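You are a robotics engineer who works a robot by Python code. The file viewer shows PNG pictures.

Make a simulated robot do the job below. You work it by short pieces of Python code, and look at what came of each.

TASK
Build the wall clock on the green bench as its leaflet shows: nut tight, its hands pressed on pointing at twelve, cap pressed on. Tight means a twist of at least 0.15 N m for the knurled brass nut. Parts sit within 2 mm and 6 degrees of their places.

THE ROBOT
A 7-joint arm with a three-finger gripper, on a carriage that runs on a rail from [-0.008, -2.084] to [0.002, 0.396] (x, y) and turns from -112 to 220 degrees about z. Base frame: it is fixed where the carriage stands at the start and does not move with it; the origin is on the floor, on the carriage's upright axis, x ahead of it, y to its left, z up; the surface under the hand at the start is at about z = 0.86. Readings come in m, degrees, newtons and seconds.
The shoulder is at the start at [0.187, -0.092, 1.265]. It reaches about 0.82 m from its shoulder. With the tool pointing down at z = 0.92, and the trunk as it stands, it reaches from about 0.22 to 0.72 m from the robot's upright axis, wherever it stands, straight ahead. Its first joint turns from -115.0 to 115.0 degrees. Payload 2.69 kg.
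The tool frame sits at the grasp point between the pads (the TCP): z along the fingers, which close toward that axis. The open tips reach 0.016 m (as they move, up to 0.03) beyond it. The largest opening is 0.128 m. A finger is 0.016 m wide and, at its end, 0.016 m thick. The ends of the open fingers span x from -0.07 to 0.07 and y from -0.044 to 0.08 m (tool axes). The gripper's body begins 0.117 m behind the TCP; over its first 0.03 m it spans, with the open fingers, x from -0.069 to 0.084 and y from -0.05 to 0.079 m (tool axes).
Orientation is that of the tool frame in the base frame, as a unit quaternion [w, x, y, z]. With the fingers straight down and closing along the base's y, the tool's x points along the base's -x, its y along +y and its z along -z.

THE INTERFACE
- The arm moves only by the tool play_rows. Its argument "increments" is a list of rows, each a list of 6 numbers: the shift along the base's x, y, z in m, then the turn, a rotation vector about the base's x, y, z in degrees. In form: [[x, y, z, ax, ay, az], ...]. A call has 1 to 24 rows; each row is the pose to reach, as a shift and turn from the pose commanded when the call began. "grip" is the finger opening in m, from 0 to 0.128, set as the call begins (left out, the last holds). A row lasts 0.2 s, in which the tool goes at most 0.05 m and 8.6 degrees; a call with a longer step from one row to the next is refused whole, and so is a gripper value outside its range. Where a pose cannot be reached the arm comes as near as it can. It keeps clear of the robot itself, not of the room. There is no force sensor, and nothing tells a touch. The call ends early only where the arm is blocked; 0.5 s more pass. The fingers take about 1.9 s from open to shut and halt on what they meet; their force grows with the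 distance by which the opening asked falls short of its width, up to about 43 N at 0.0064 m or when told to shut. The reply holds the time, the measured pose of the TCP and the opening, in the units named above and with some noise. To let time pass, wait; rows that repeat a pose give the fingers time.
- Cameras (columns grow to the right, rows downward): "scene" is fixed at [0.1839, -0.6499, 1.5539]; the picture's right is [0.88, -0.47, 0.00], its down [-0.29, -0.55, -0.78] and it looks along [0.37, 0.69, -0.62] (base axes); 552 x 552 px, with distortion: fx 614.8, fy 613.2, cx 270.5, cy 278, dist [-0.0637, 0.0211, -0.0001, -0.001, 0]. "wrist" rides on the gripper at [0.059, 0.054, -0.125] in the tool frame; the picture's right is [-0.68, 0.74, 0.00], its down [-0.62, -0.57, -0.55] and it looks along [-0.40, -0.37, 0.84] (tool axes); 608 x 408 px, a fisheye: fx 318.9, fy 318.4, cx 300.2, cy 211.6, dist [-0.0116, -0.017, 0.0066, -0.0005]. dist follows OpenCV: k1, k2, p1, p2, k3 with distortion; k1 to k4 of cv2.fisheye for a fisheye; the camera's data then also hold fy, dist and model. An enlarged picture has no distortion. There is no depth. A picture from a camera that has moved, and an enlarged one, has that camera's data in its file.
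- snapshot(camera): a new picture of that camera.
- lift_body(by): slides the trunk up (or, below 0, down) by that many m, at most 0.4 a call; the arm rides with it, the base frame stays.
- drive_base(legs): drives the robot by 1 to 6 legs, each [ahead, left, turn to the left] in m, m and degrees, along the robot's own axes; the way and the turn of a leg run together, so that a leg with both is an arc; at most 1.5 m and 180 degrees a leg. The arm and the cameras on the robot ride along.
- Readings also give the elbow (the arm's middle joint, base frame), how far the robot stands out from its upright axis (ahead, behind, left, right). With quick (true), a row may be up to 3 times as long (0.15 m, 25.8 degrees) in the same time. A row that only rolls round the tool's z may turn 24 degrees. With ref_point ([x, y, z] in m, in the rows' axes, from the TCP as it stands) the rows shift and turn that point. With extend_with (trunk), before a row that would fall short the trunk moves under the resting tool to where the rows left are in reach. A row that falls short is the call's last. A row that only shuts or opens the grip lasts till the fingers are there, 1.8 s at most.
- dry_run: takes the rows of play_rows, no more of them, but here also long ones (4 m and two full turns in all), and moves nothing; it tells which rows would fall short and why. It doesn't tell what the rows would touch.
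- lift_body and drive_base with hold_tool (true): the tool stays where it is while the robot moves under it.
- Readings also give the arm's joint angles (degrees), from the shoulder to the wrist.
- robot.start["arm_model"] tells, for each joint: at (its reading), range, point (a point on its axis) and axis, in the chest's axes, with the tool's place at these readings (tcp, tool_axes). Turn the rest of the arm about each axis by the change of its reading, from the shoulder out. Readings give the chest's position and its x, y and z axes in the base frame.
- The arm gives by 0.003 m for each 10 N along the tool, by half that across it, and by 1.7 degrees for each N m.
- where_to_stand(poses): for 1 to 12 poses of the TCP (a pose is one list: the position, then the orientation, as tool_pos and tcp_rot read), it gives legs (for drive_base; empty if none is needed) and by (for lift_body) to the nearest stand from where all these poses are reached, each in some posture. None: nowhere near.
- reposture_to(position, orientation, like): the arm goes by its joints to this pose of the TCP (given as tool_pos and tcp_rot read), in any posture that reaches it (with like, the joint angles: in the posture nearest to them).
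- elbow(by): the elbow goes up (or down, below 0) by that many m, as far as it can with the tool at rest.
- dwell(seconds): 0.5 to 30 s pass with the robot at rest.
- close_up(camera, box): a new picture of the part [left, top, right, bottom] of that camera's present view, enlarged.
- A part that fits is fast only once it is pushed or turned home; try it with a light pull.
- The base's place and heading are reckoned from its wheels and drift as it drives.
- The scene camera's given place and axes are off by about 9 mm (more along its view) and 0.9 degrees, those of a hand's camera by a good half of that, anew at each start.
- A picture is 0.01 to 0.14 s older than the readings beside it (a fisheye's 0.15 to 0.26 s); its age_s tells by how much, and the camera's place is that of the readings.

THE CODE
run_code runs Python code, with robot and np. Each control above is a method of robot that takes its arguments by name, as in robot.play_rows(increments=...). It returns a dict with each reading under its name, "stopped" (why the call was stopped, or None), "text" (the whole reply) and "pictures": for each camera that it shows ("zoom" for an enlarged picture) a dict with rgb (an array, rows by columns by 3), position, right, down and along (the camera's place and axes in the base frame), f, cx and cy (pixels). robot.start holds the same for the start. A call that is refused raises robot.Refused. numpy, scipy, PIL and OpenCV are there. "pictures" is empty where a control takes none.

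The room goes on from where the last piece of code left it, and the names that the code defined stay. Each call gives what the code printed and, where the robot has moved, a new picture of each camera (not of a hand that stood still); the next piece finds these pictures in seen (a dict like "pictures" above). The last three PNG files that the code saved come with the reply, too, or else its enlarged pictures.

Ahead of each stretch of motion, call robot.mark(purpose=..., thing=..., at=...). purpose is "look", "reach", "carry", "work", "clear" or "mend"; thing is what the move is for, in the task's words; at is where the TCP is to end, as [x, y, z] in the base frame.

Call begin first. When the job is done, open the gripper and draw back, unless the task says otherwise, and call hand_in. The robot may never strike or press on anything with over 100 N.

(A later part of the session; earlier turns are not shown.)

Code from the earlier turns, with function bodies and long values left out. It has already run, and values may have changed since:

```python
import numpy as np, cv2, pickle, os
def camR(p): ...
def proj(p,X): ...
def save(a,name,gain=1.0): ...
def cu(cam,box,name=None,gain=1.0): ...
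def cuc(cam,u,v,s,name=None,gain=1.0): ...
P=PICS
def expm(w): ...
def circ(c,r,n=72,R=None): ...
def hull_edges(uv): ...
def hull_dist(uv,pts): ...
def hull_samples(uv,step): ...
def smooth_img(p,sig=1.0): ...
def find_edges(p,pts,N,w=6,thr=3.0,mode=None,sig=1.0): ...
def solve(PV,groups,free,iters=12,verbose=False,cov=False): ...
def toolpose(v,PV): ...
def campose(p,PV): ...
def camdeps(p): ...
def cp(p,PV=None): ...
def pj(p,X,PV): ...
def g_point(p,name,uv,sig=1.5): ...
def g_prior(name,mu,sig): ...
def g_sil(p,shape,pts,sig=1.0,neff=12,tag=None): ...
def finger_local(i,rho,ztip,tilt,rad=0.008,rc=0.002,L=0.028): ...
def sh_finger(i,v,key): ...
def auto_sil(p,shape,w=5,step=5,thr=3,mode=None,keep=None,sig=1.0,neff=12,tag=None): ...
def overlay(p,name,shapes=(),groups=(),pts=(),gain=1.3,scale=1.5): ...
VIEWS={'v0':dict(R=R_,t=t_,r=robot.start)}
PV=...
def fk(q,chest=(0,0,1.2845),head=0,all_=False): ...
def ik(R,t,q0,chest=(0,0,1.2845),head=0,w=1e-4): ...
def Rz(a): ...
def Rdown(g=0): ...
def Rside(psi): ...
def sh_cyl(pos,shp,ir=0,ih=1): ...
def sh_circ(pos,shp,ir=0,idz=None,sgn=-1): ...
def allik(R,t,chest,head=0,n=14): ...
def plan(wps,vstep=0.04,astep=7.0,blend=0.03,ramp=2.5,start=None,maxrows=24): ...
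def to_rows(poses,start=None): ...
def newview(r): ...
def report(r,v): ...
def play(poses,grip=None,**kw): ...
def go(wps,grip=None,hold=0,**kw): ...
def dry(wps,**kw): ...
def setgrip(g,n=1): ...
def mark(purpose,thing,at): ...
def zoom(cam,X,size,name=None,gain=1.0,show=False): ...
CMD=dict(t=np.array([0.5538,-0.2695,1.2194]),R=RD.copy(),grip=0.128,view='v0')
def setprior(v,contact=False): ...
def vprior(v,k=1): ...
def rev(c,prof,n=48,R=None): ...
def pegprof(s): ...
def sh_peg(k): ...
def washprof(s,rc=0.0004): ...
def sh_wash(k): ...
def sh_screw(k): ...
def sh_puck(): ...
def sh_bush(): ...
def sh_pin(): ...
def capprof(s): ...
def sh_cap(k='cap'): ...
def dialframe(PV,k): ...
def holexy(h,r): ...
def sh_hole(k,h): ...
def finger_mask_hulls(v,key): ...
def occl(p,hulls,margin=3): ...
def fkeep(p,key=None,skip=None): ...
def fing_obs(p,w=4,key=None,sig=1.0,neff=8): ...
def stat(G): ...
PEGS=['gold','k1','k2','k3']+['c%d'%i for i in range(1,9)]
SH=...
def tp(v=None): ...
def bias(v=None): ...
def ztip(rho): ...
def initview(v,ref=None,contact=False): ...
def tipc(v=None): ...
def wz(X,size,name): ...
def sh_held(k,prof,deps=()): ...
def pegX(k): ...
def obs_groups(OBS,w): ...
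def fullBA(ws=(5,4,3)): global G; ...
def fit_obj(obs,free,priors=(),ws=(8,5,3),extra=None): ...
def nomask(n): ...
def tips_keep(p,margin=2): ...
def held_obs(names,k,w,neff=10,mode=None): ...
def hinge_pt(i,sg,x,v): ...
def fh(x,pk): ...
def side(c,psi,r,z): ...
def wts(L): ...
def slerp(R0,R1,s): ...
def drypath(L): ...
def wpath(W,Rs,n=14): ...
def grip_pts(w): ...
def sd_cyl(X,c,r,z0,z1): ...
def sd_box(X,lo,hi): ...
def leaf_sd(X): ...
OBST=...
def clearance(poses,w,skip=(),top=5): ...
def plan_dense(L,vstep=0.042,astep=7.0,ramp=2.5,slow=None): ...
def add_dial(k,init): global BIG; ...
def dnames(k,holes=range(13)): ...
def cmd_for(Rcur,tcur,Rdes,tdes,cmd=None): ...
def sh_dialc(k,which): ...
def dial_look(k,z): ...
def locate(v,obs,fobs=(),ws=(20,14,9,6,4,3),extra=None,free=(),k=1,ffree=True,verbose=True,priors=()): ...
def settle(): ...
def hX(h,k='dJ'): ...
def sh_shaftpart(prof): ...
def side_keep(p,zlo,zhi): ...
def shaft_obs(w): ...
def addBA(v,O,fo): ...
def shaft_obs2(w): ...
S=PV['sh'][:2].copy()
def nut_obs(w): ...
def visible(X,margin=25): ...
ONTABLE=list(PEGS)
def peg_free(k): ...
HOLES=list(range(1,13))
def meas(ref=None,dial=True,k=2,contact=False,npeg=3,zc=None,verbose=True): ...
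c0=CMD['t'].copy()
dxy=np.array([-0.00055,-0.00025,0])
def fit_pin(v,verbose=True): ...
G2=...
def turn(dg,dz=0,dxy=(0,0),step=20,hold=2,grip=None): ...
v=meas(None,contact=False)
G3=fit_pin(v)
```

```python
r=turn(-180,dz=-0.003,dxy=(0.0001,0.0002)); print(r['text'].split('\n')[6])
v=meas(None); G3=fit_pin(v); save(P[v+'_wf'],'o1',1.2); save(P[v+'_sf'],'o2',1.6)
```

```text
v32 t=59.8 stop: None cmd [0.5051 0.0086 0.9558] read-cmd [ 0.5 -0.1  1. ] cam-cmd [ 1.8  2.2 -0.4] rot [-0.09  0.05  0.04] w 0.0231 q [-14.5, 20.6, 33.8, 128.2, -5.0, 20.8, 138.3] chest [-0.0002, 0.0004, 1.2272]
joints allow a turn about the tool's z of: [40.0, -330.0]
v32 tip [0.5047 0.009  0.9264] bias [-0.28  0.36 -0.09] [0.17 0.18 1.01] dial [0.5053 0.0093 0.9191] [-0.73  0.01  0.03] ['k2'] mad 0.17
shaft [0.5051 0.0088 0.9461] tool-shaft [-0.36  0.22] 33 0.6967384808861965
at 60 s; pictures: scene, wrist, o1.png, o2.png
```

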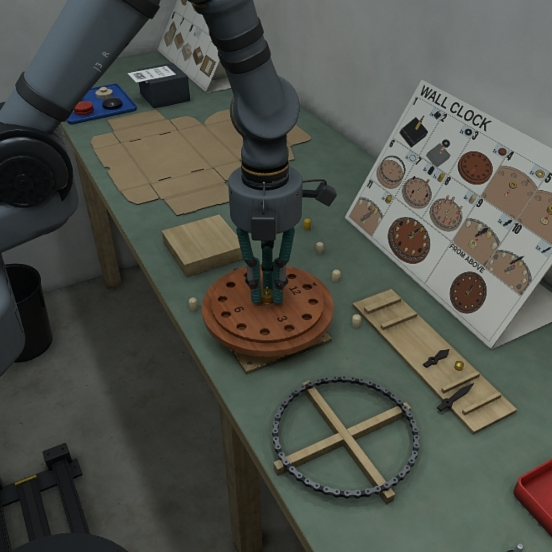

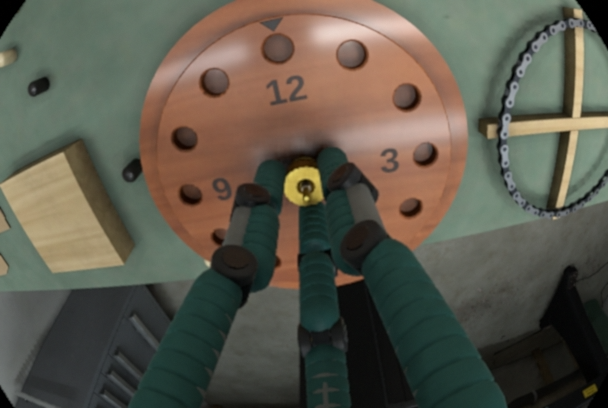

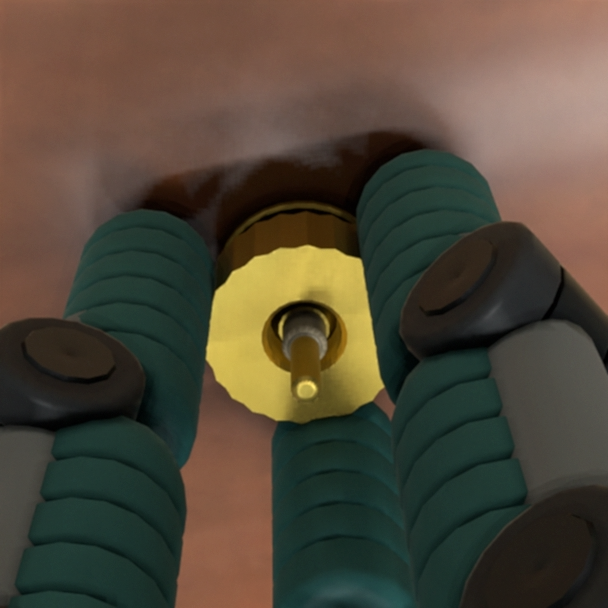

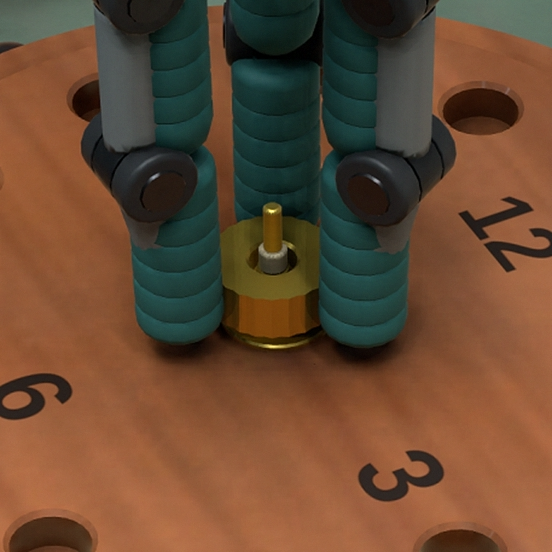

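```python
r=setgrip(0.032)
r=turn(300,step=23,hold=2)
v=meas(None); G3=fit_pin(v)
PV['nutH']=np.r_[S,0.9344,0,0]
def nut_obs(w):
    return held_obs([v+'_wf'],'nutH',w,mode=(-0.3,-0.4,0.8))+held_obs([v+'_sf'],'nutH',w,mode=(0.5,-0.9,0.5))
G2=fit_obj({},['nutH'],extra=nut_obs,priors=[g_prior('nutH',np.r_[PV['sh'][:2],0.9344,0,0],[0.0002,0.0002,0.002,0.01,0.01])],ws=(8,6,4,3))
overlay(P[v+'_wf'],'o1',[SH['nutH'],SH['nutHh'],SH['pin2']],G2+G3,gain=1); overlay(P[v+'_sf'],'o2',[SH['nutH']],G2,gain=1.6)
```

```text
v33 t=60.4 stop: None cmd [0.5051 0.0086 0.9558] read-cmd [ 0.5 -0.1  1. ] cam-cmd [ 1.8  2.2 -0.4] rot [-0.12  0.05  0.02] w 0.0319 q [-14.6, 20.6, 33.8, 128.2, -5.1, 20.8, 138.4] chest [-0.0002, 0.0005, 1.2272]
v34 t=63.7 stop: None cmd [0.5051 0.0086 0.9558] read-cmd [0.5 0.1 0.7] cam-cmd [ 3.4  0.8 -0.4] rot [0.16 0.12 0.15] w 0.0319 q [25.9, -40.1, 35.3, 123.2, -6.1, 24.8, -142.4] chest [0.0003, 0.0013, 1.2251]
v34 tip [0.5047 0.0091 0.9258] bias [-0.36  0.42 -0.23] [ 0.14 -0.02 -0.58] dial [0.5053 0.0093 0.9191] [-0.73 -0.01  0.03] ['c5', 'c4', 'k2'] mad 0.23
shaft [0.5048 0.0088 0.9461] tool-shaft [-0.03  0.24] 41 0.5311584144909887
{('v34_wf', 'nutH'): (133, 0.8), ('v34_sf', 'nutH'): (12, 0.58)}
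nutH [0.5047 0.009  0.9349 0.0042 0.0075] [0.05 0.08 0.12 9.38 8.14]
at 64 s; pictures: scene, wrist, o1.png, o2.png
```

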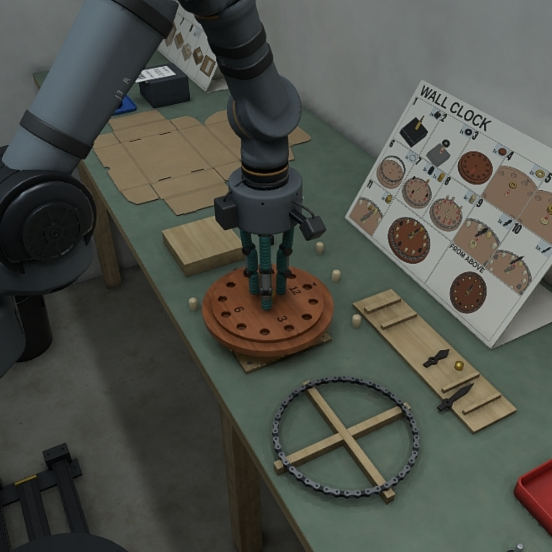

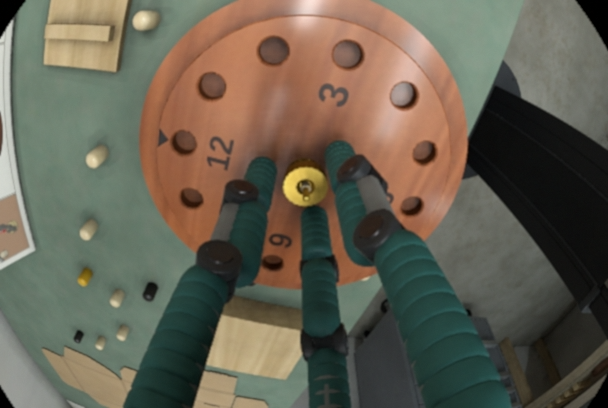

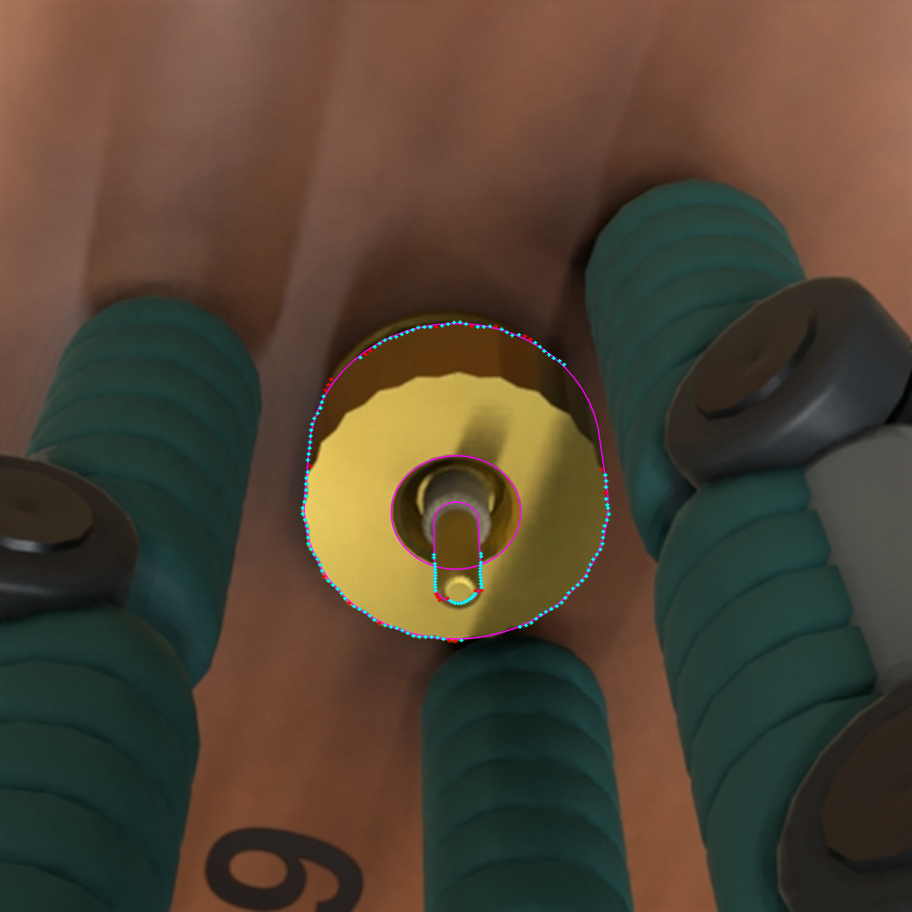

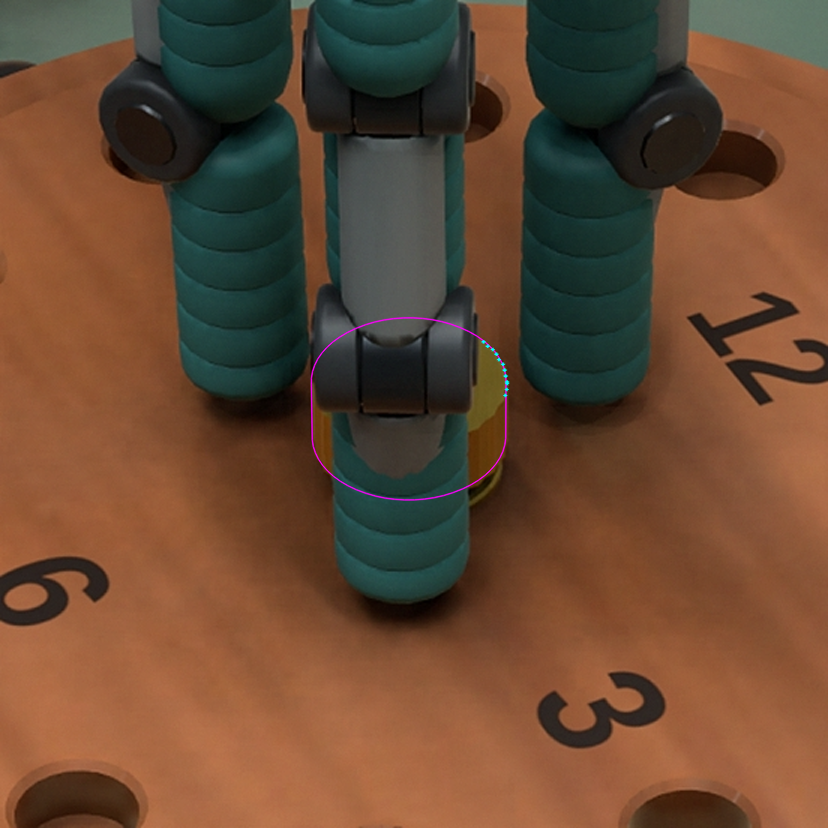

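```python
r=setgrip(0.016)
r=turn(-180,dz=-0.0024)
v=meas(None); G3=fit_pin(v)
def fit_nut(v,z):
    PV['nutH']=np.r_[PV['sh'][:2],z,0,0]
    G2=fit_obj({},['nutH'],extra=nut_obs,priors=[g_prior('nutH',PV['nutH'].copy(),[0.0002,0.0002,0.002,0.01,0.01])],ws=(8,6,4,3))
    return G2
G2=fit_nut(v,tipc()[2]+0.0086)
overlay(P[v+'_wf'],'o1',[SH['nutHh']],G2+G3,gain=1); zoom('scene',[S[0],S[1],0.93],0.05,v+'_sh',1.7,True)
```

```text
v35 t=64.9 stop: None cmd [0.5051 0.0086 0.9558] read-cmd [ 0.5 -0.2  0.6] cam-cmd [ 3.3  0.6 -0.4] rot [0.14 0.15 0.1 ] w 0.0231 q [25.8, -40.0, 35.3, 123.1, -6.2, 24.8, -142.3] chest [0.0002, 0.0012, 1.2251]
v36 t=67.2 stop: None cmd [0.5051 0.0086 0.9534] read-cmd [0.  0.8 2. ] cam-cmd [-0.5  1.3  1.2] rot [-0.08 -0.18 -0.16] w 0.0231 q [5.1, -9.8, 33.2, 129.2, -5.5, 20.4, 29.9] chest [-0.0002, 0.0011, 1.2251]
v36 tip [0.505  0.0095 0.9248] bias [-0.11  0.97  0.66] [-0.15 -0.01  1.25] dial [0.5055 0.0097 0.9189] [-0.65  0.03  0.03] ['c5', 'c4'] mad 0.2
shaft [0.5047 0.01   0.9461] tool-shaft [ 0.32 -0.59] 36 0.5058436583690096
{('v36_wf', 'nutH'): (56, 0.84), ('v36_sf', 'nutH'): (3, 0.46)}
nutH [ 0.5048  0.0095  0.9336 -0.0114 -0.0035] [0.08 0.08 0.1  9.1  9.65]
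at 67 s; pictures: scene, wrist, o1.png, v36_sh.png
```

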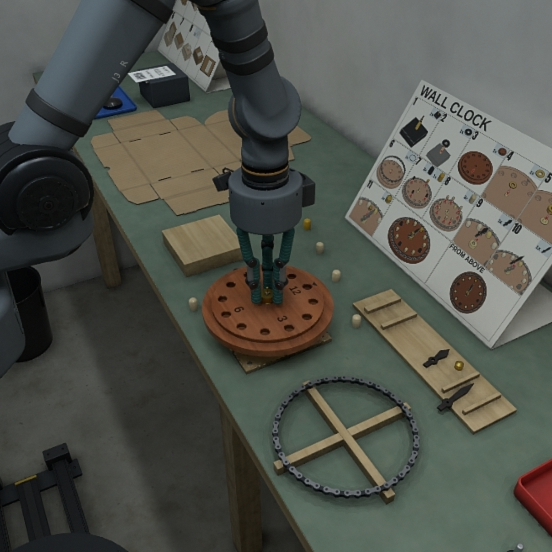

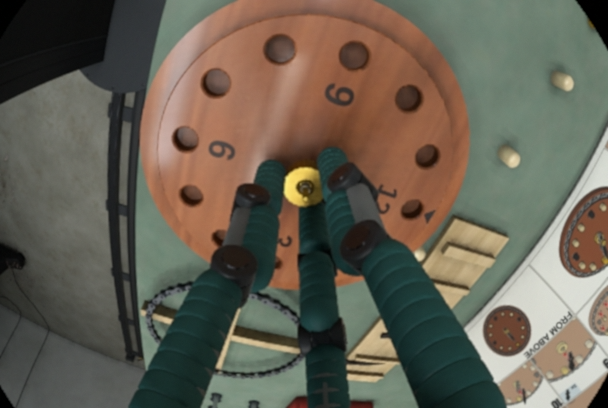

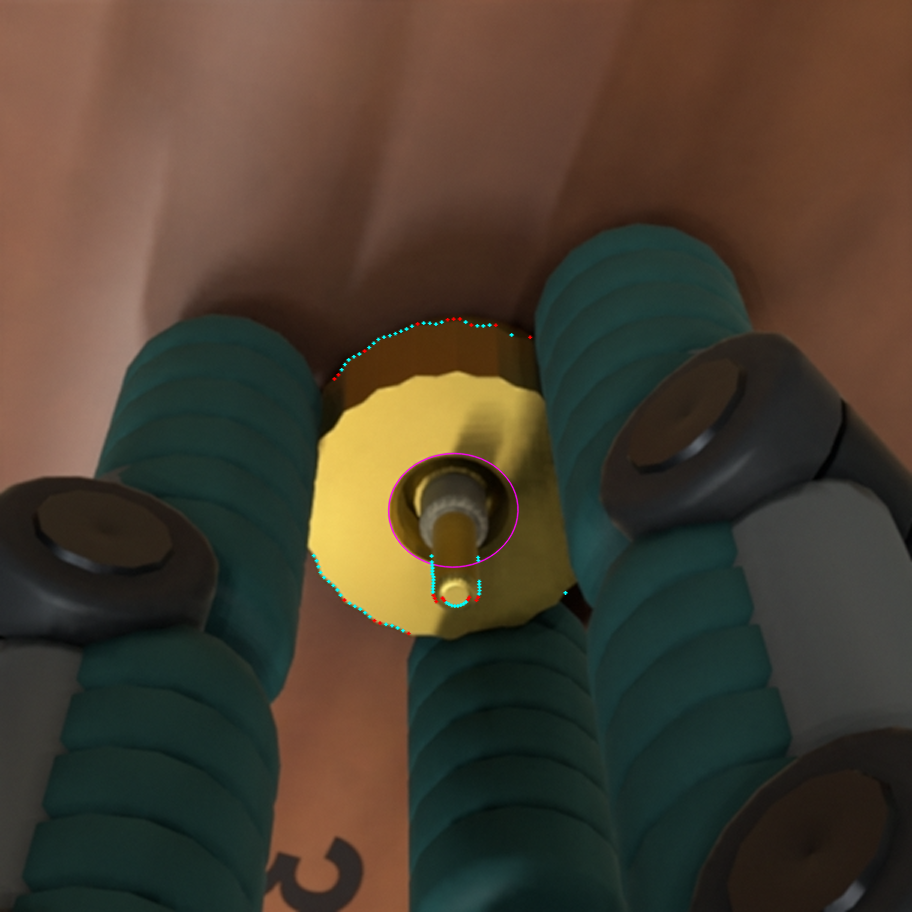

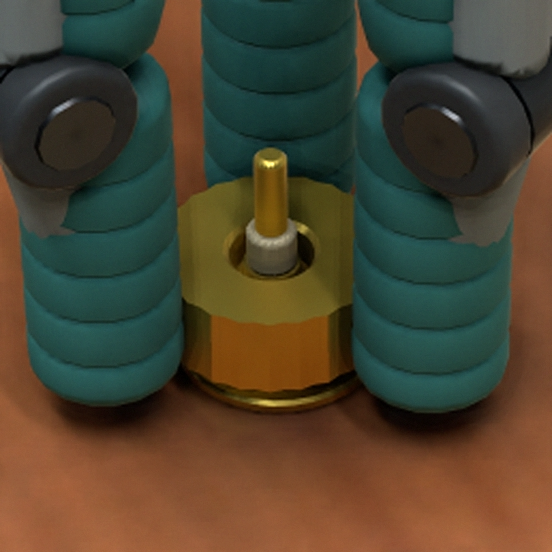

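```python
r=turn(-130,dz=-0.0004,step=22,hold=0); print(r['text'].split('\n')[6])
r=setgrip(0.032)
r=turn(310,step=24,hold=3)
v=meas(None); G3=fit_pin(v); G2=fit_nut(v,0.9326)
overlay(P[v+'_wf'],'o1',[SH['nutHh']],G2+G3,gain=1); zoom('scene',[S[0],S[1],0.93],0.05,v+'_sh',1.7,True)
```

```text
v37 t=68.9 stop: None cmd [0.5051 0.0086 0.953 ] read-cmd [-0.1  0.3  2.1] cam-cmd [2.8 1.2 2.2] rot [-0.02  0.19 -0.3 ] w 0.0231 q [-14.9, 21.2, 33.7, 128.0, -4.9, 21.1, 148.3] chest [-0.0002, 0.0012, 1.2251]
joints allow a turn about the tool's z of: [30.0, -340.0]
v38 t=69.5 stop: None cmd [0.5051 0.0086 0.953 ] read-cmd [ 0.3 -0.5 -0. ] cam-cmd [ 0.5  1.3 -0.9] rot [0.05 0.08 0.11] w 0.032 q [-14.9, 21.2, 34.0, 128.1, -4.8, 20.6, 148.1] chest [0.0, 0.0012, 1.225]
v39 t=72.9 stop: None cmd [0.5051 0.0086 0.953 ] read-cmd [0.6 0.  0.4] cam-cmd [ 2.9  1.  -0.5] rot [-0.12  0.21 -0.02] w 0.032 q [24.6, -38.4, 35.7, 123.4, -6.4, 24.3, -142.0] chest [0.0002, 0.0011, 1.2251]
v39 tip [0.5054 0.0091 0.9227] bias [ 0.44  0.53 -0.58] [ 0.02  0.18 -0.01] dial [0.5055 0.0095 0.919 ] [-0.78  0.    0.01] ['c5', 'c4', 'k2'] mad 0.21
shaft [0.505  0.0091 0.9461] tool-shaft [ 0.43 -0.03] 38 0.2590067939758711
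{('v39_wf', 'nutH'): (122, 0.79), ('v39_sf', 'nutH'): (11, 0.35)}
nutH [0.505  0.0092 0.9335 0.0021 0.001 ] [0.05 0.08 0.11 9.4  8.07]
at 73 s; pictures: scene, wrist, o1.png, v39_sh.png
```

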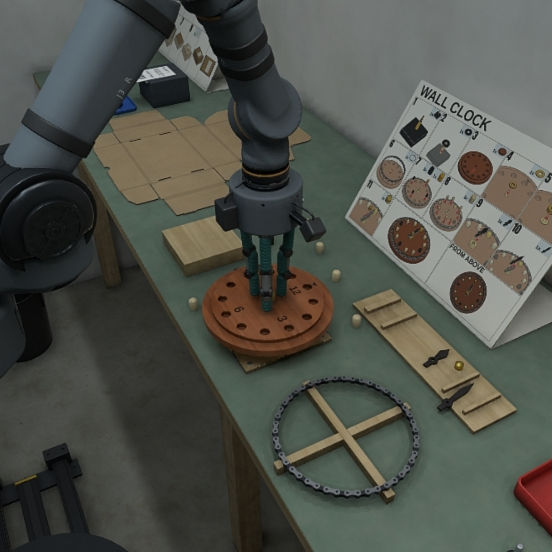

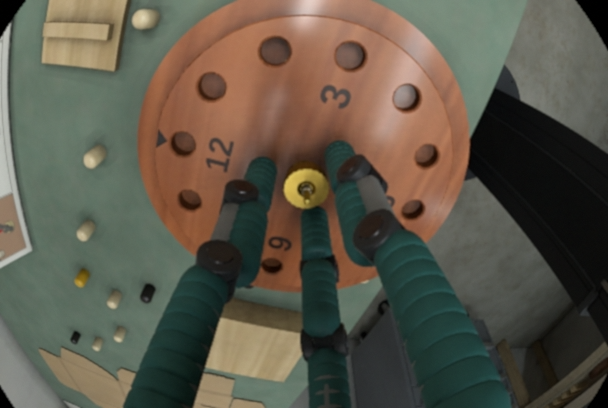

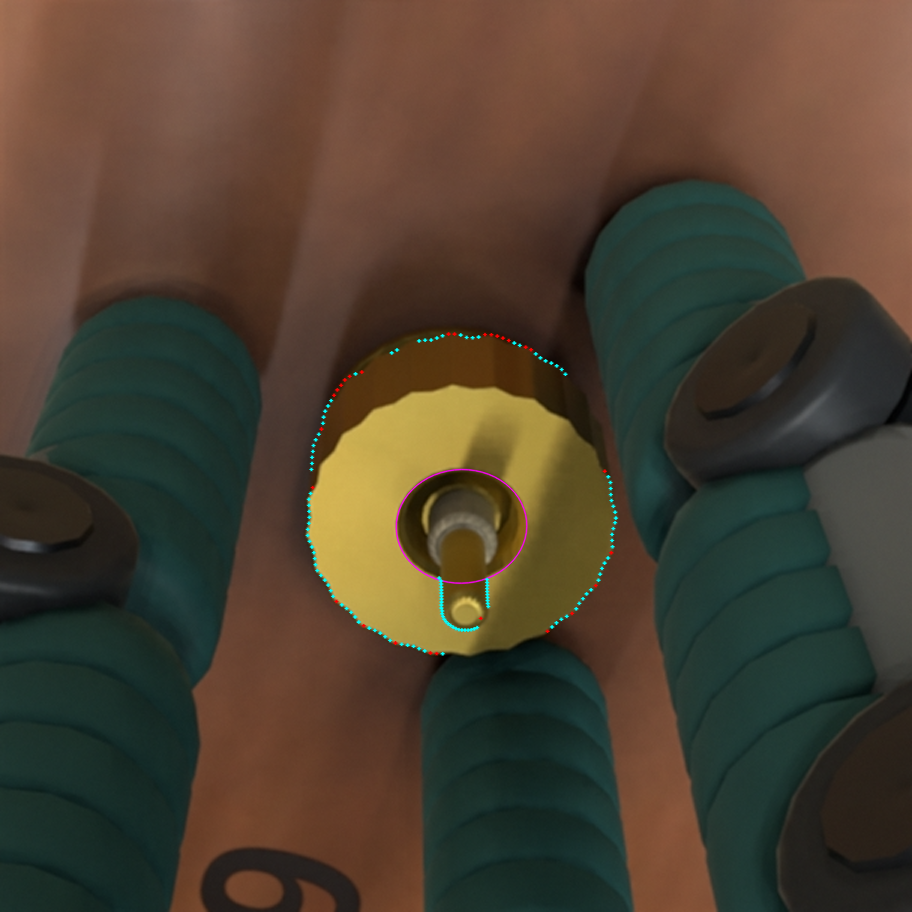

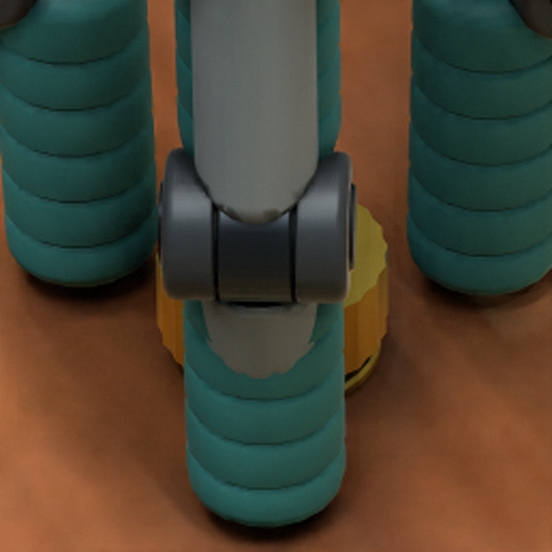

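```python
r=play([(CMD['t']+[-0.0002,0,0.0015],CMD['R'])]*3,grip=0.016)
r=turn(-310,dz=-0.0013,step=22,hold=3)
v=meas(None); G3=fit_pin(v); G2=fit_nut(v,0.9323)
overlay(P[v+'_wf'],'o1',[SH['nutHh']],G2+G3,gain=1); zoom('scene',[S[0],S[1],0.93],0.05,v+'_sh',1.7,True)
```

```text
v40 t=73.6 stop: None cmd [0.5049 0.0086 0.9545] read-cmd [ 0.6 -1.2  0.5] cam-cmd [ 2.1  1.4 -0.4] rot [-0.03  0.27 -0.03] w 0.0235 q [24.6, -38.4, 35.5, 123.4, -6.5, 24.5, -142.1] chest [0.0001, 0.0012, 1.2251]
v41 t=77.3 stop: None cmd [0.5049 0.0086 0.9532] read-cmd [-0.2  1.   1.8] cam-cmd [1.9 1.4 0.3] rot [-0.16  0.15 -0.07] w 0.0235 q [-16.8, 23.9, 34.1, 127.6, -5.5, 21.1, 147.8] chest [0.0002, 0.0013, 1.2251]
v41 tip [0.5048 0.0089 0.9235] bias [-0.04  0.38 -0.48] [-0.01  0.12 -0.07] dial [0.5054 0.0094 0.919 ] [-0.83  0.   -0.  ] ['c4', 'k2'] mad 0.21
shaft [0.5051 0.0088 0.9461] tool-shaft [-0.29  0.15] 38 0.975380497005851
{('v41_wf', 'nutH'): (50, 1.23), ('v41_sf', 'nutH'): (11, 0.41)}
nutH [0.5053 0.009  0.9326 0.0049 0.0021] [0.08 0.09 0.17 9.64 9.66]
at 77 s; pictures: scene, wrist, o1.png, v41_sh.png
```

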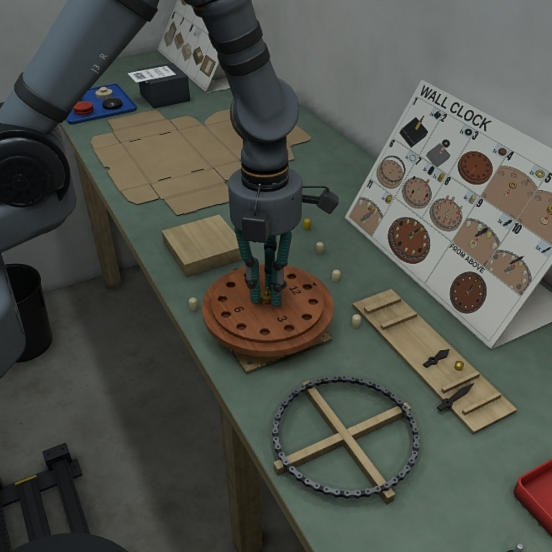

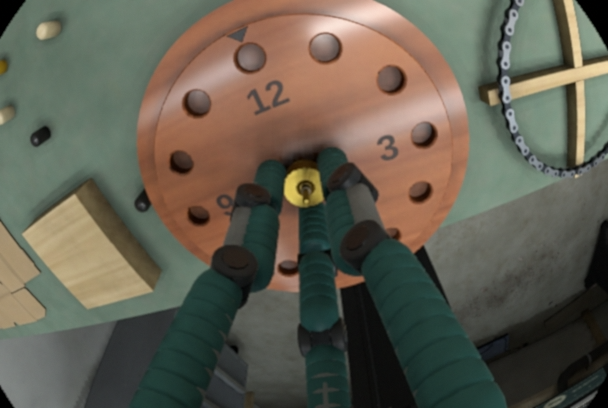

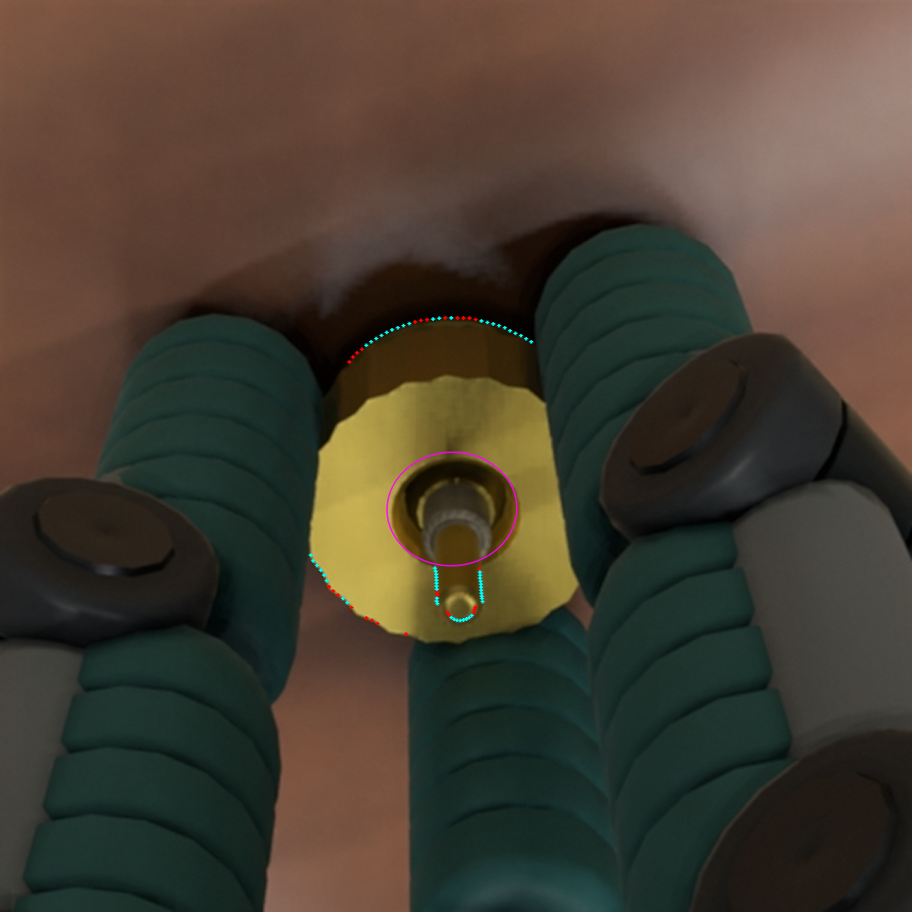

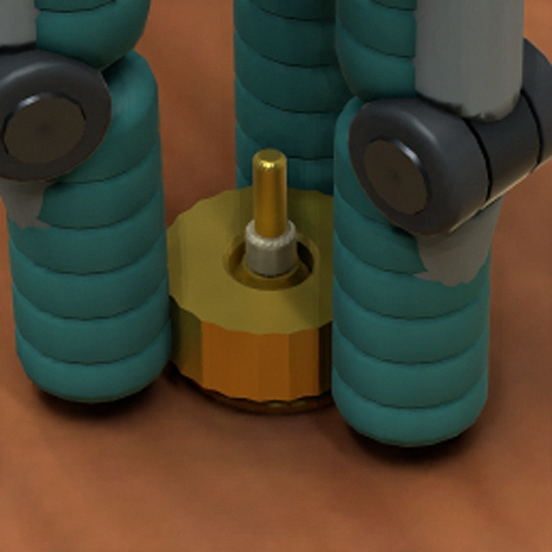

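```python
r=setgrip(0.032)
r=turn(310,dz=0.001,step=24,hold=0)
r=setgrip(0.016,2)
v=meas(None); Z0=zoom('wrist',tipc()+[0,0,0.008],0.04,v+'_n')
r=turn(-180,dz=-0.0008,step=20,hold=3)
v=meas(None); G3=fit_pin(v)
Z1=zoom('wrist',tipc()+[0,0,0.008],0.04,v+'_n'); save(np.hstack([Z0['rgb'],Z1['rgb']]),'o1'); zoom('scene',[S[0],S[1],0.93],0.05,v+'_sh',1.7,True)
```

```text
v42 t=77.9 stop: None cmd [0.5049 0.0086 0.9532] read-cmd [-0.2  1.   1.8] cam-cmd [1.9 1.4 0.2] rot [-0.16  0.16 -0.05] w 0.032 q [-16.8, 23.8, 34.1, 127.6, -5.5, 21.1, 147.8] chest [0.0002, 0.0012, 1.2251]
v43 t=81.0 stop: None cmd [0.5049 0.0086 0.9542] read-cmd [-0.8  0.1  0.6] cam-cmd [ 1.8 -0.4 -0.2] rot [0.12 0.43 0.4 ] w 0.032 q [23.9, -37.2, 35.3, 123.8, -5.8, 24.5, -143.7] chest [0.0004, 0.0012, 1.2251]
v44 t=82.1 stop: None cmd [0.5049 0.0086 0.9542] read-cmd [-0.3  0.6 -0.4] cam-cmd [1.4 0.4 0.7] rot [ 0.    0.04 -0.04] w 0.0233 q [23.7, -37.2, 35.1, 124.3, -6.4, 23.6, -142.0] chest [0.0002, 0.0012, 1.2251]
v44 tip [0.5048 0.009  0.9244] bias [-0.16  0.47 -0.54] [-0.02 -0.07  0.03] dial [0.5053 0.0093 0.9191] [-0.64  0.01  0.  ] ['c5', 'c4', 'k2'] mad 0.22
v45 t=84.6 stop: None cmd [0.5049 0.0086 0.9534] read-cmd [-0.1  0.3 -0.1] cam-cmd [0.3 0.4 1.4] rot [-0.08 -0.1   0.01] w 0.0233 q [2.6, -5.5, 33.3, 129.5, -4.7, 19.9, 27.6] chest [0.0002, 0.0012, 1.2251]
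v45 tip [0.5049 0.0088 0.9238] bias [ 0.06  0.28 -0.36] [-0.01  0.14  0.05] dial [0.5054 0.0094 0.919 ] [-0.84  0.02  0.04] ['c5', 'c4'] mad 0.18
shaft [0.5048 0.0094 0.9461] tool-shaft [ 0.11 -0.61] 36 0.6060498038416284
at 85 s; pictures: scene, wrist, o1.png, v45_sh.png
```

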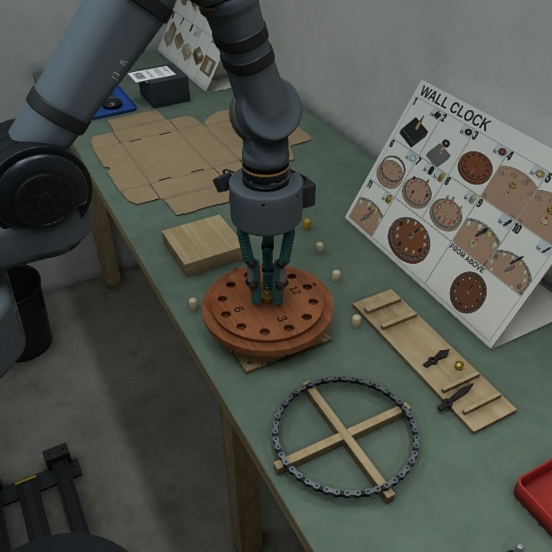

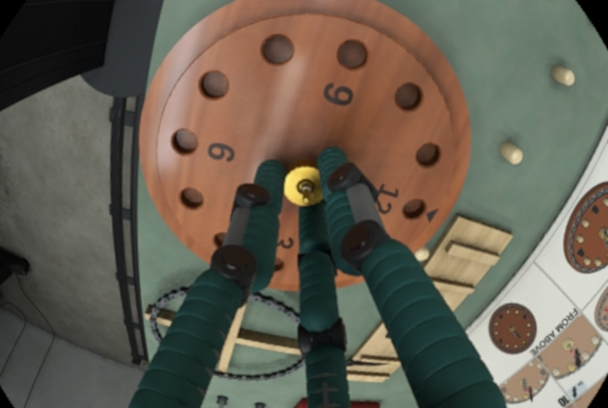

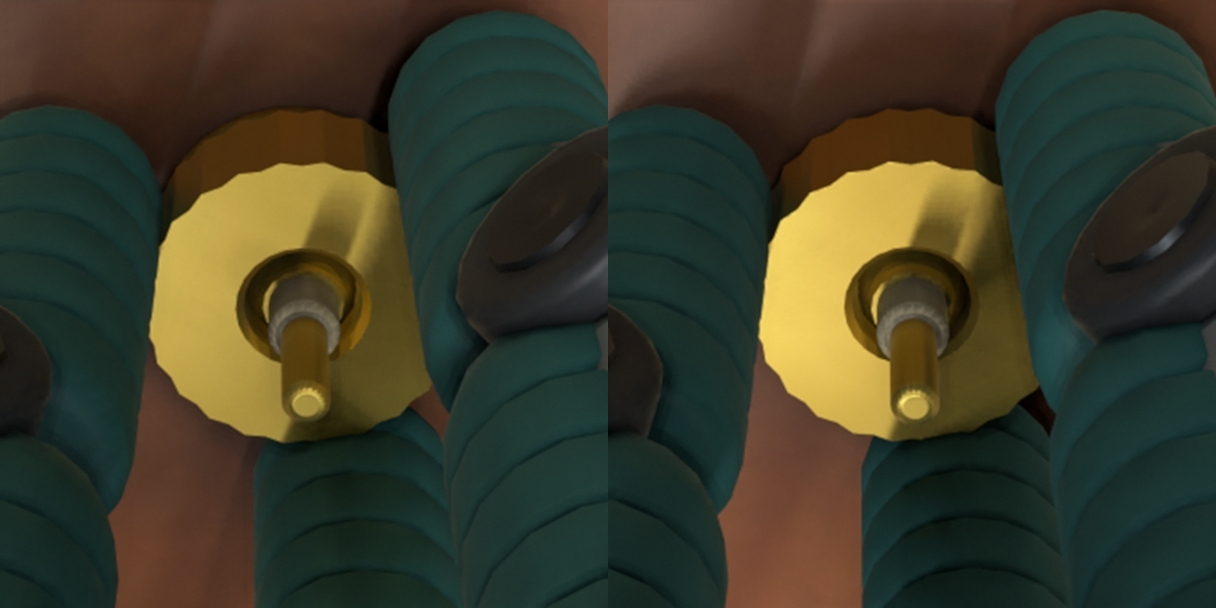

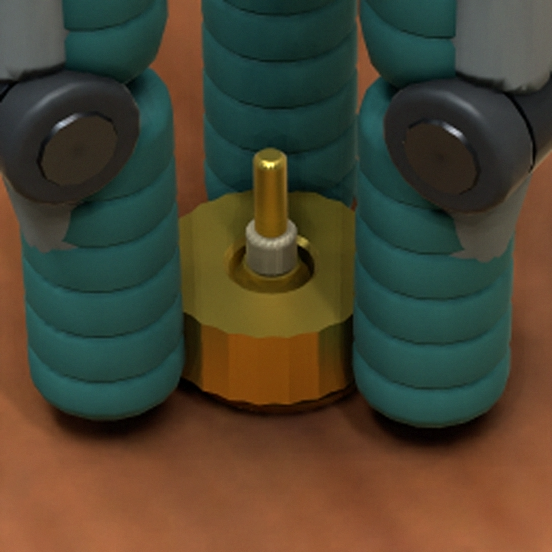

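```python
r=turn(-120,dz=-0.0003,step=15,hold=3)
v=meas(None); G3=fit_pin(v)
Z2=zoom('wrist',tipc()+[0,0,0.008],0.04,v+'_n'); save(np.hstack([Z1['rgb'],Z2['rgb']]),'o1'); zoom('scene',[S[0],S[1],0.93],0.05,v+'_sh',1.7,True)
```

```text
v46 t=86.9 stop: None cmd [0.5049 0.0086 0.9531] read-cmd [-0.2 -0.1  0.1] cam-cmd [1.2 1.9 0. ] rot [-0.12  0.08 -0.11] w 0.0233 q [-12.2, 17.1, 33.6, 128.9, -4.9, 20.1, 139.9] chest [0.0002, 0.0013, 1.2249]
v46 tip [0.5046 0.0091 0.9237] bias [-0.23  0.45 -0.17] [ 0.08  0.1  -0.02] dial [0.5054 0.0094 0.919 ] [-0.86  0.01  0.01] ['k2'] mad 0.2
shaft [0.5051 0.009  0.9461] tool-shaft [-0.46  0.08] 39 1.1225651003682913
at 87 s; pictures: scene, wrist, o1.png, v46_sh.png
```

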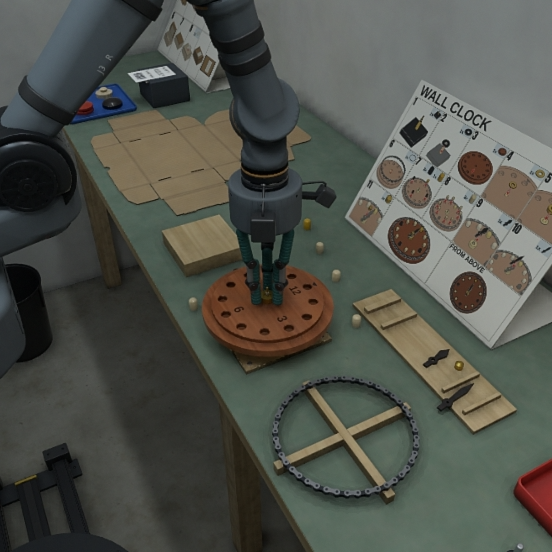

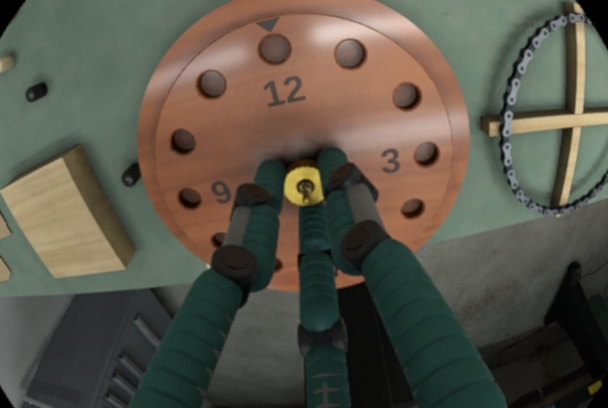

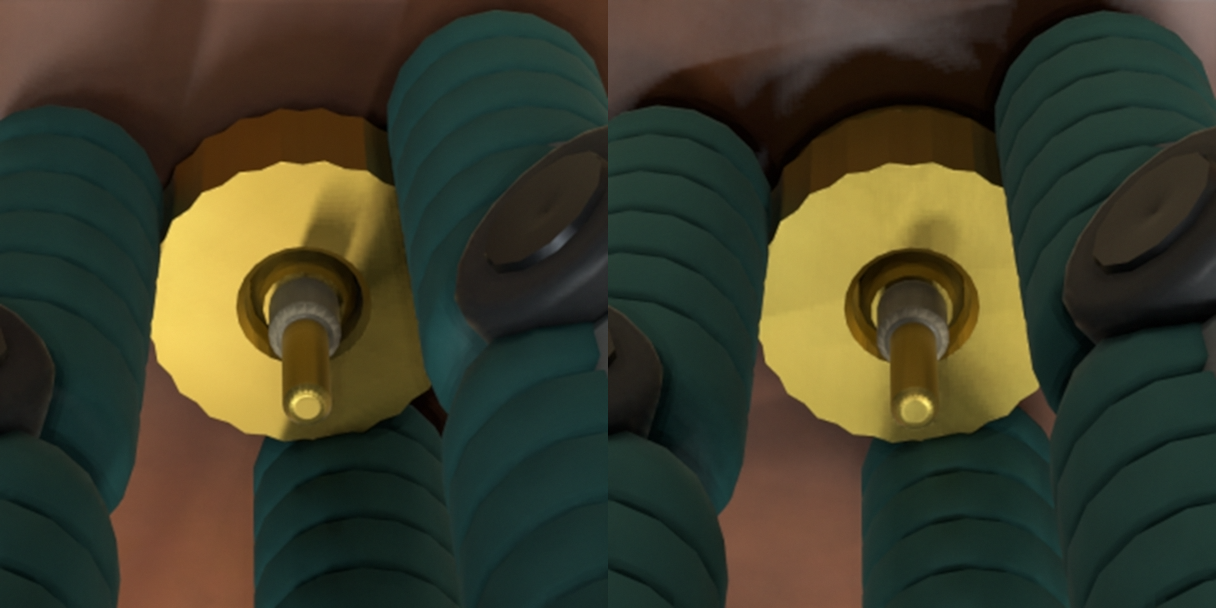

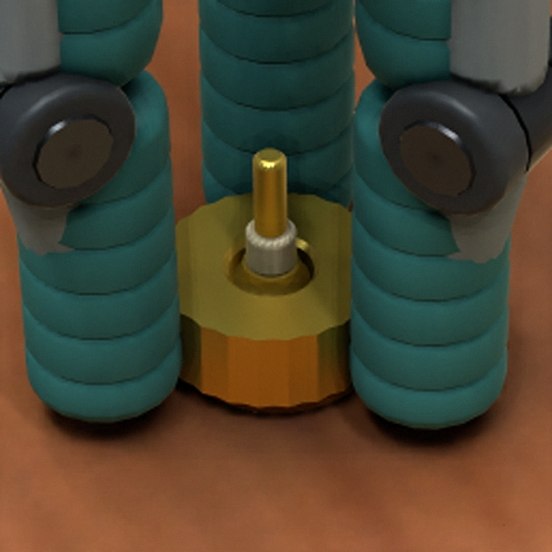

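```python
r=setgrip(0.032)
r=turn(300,dz=0.0005,step=24,hold=0)
r=setgrip(0.016,2)
v=meas(None); Z0=zoom('wrist',tipc()+[0,0,0.008],0.04,v+'_n')
r=turn(-172,dz=-0.0004,step=16,hold=3)
v=meas(None); G3=fit_pin(v)
Z1=zoom('wrist',tipc()+[0,0,0.008],0.04,v+'_n'); save(np.hstack([Z0['rgb'],Z1['rgb']]),'o1'); zoom('scene',[S[0],S[1],0.93],0.05,v+'_sh',1.7,True)
```

```text
v47 t=87.7 stop: None cmd [0.5049 0.0086 0.9531] read-cmd [-0.2 -0.1  0.1] cam-cmd [ 1.2  1.8 -0. ] rot [-0.11  0.09 -0.11] w 0.0321 q [-12.2, 17.1, 33.6, 128.9, -4.8, 20.1, 139.9] chest [0.0002, 0.0012, 1.2249]
v48 t=91.0 stop: None cmd [0.5049 0.0086 0.9536] read-cmd [ 0.2 -0.4 -0.5] cam-cmd [ 2.3  0.4 -1.3] rot [-0.02  0.31  0.14] w 0.0321 q [25.3, -39.4, 35.8, 123.1, -6.4, 24.5, -142.1] chest [0.0003, 0.0013, 1.2249]
v49 t=92.1 stop: None cmd [0.5049 0.0086 0.9536] read-cmd [ 0.1 -0.5 -0.6] cam-cmd [ 2.2  0.3 -1.5] rot [-0.01  0.31  0.17] w 0.0232 q [25.3, -39.4, 35.8, 123.1, -6.4, 24.5, -142.1] chest [0.0002, 0.0012, 1.2249]
v49 tip [0.505  0.0089 0.9229] bias [ 0.18  0.4  -1.59] [-0.03  0.22  0.26] dial [0.5054 0.0094 0.9191] [-0.87 -0.01  0.01] ['c5', 'c4', 'k2'] mad 0.24
v50 t=95.0 stop: None cmd [0.5049 0.0086 0.9532] read-cmd [-0.3 -0.2 -0.6] cam-cmd [-0.5  0.7 -0.6] rot [-0.06 -0.21 -0.26] w 0.0232 q [5.8, -10.7, 33.5, 129.7, -4.9, 19.3, 22.4] chest [0.0006, 0.0011, 1.2249]
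v50 tip [0.5047 0.0092 0.9225] bias [-0.25  0.66 -1.59] [-0.07 -0.05 -0.3 ] dial [0.5053 0.0095 0.9191] [-0.78 -0.01 -0.03] ['c5', 'c4'] mad 0.2
shaft [0.5046 0.0094 0.9461] tool-shaft [ 0.04 -0.25] 35 0.355504332186527
at 95 s; pictures: scene, wrist, o1.png, v50_sh.png
```

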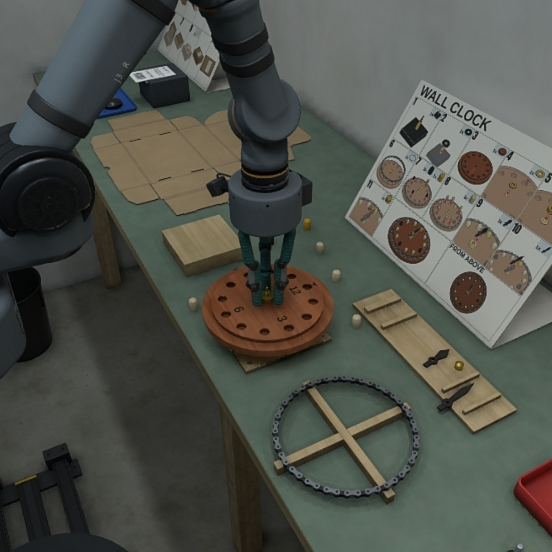

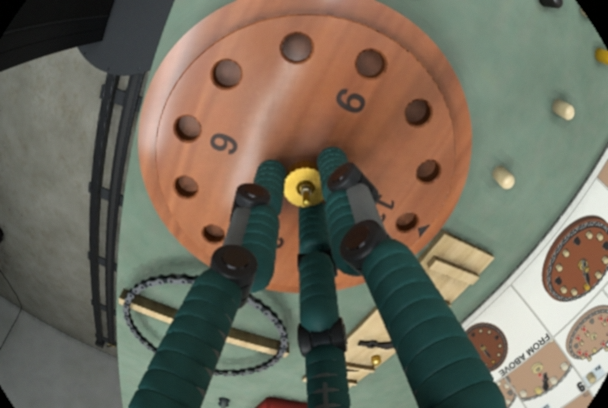

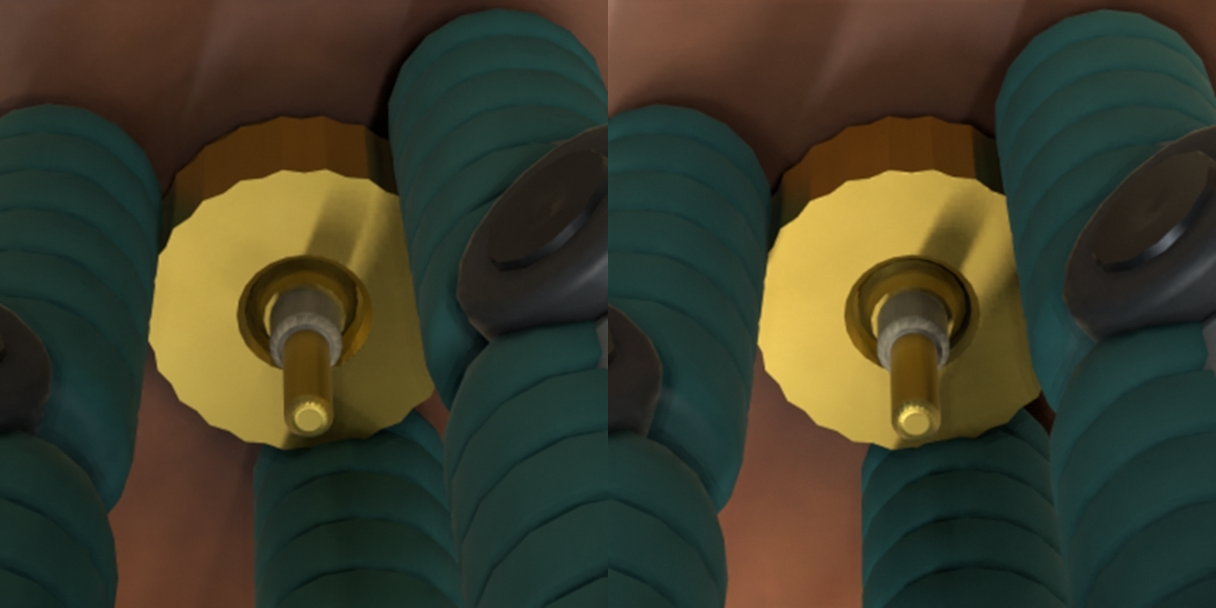

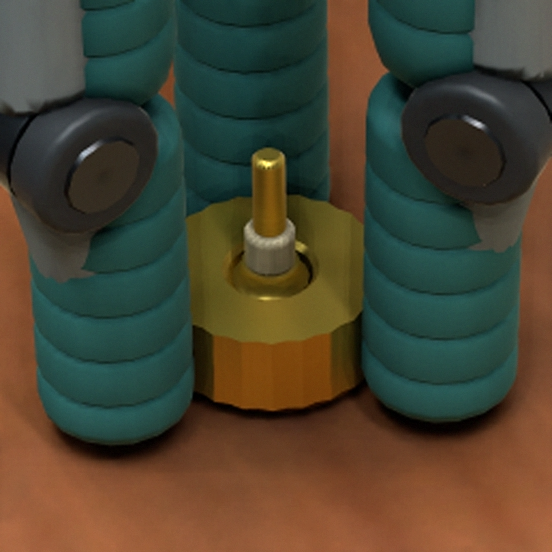

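```python
r=turn(-127,dz=-0.0002,step=14,hold=3)
v=meas(None); G3=fit_pin(v)
Z2=zoom('wrist',tipc()+[0,0,0.008],0.04,v+'_n'); save(np.hstack([Z1['rgb'],Z2['rgb']]),'o1'); zoom('scene',[S[0],S[1],0.93],0.05,v+'_sh',1.7,True)
```

```text
v51 t=98.3 stop: None cmd [0.5049 0.0086 0.953 ] read-cmd [-0.2 -0.1  0.5] cam-cmd [ 2.2  2.1 -0. ] rot [-0.19  0.18 -0.1 ] w 0.0232 q [-13.9, 19.6, 33.7, 128.5, -5.1, 20.4, 138.3] chest [0.0007, 0.0011, 1.2249]
v51 tip [0.5052 0.0101 0.9227] bias [ 0.43  1.6  -1.09] [-0.08  0.3  -0.03] dial [0.5056 0.0104 0.9194] [-0.81  0.12 -0.01] ['k2'] mad 0.28
shaft [0.5044 0.0095 0.9461] tool-shaft [0.82 0.65] 24 0.8301182719123412
at 98 s; pictures: scene, wrist, o1.png, v51_sh.png
```

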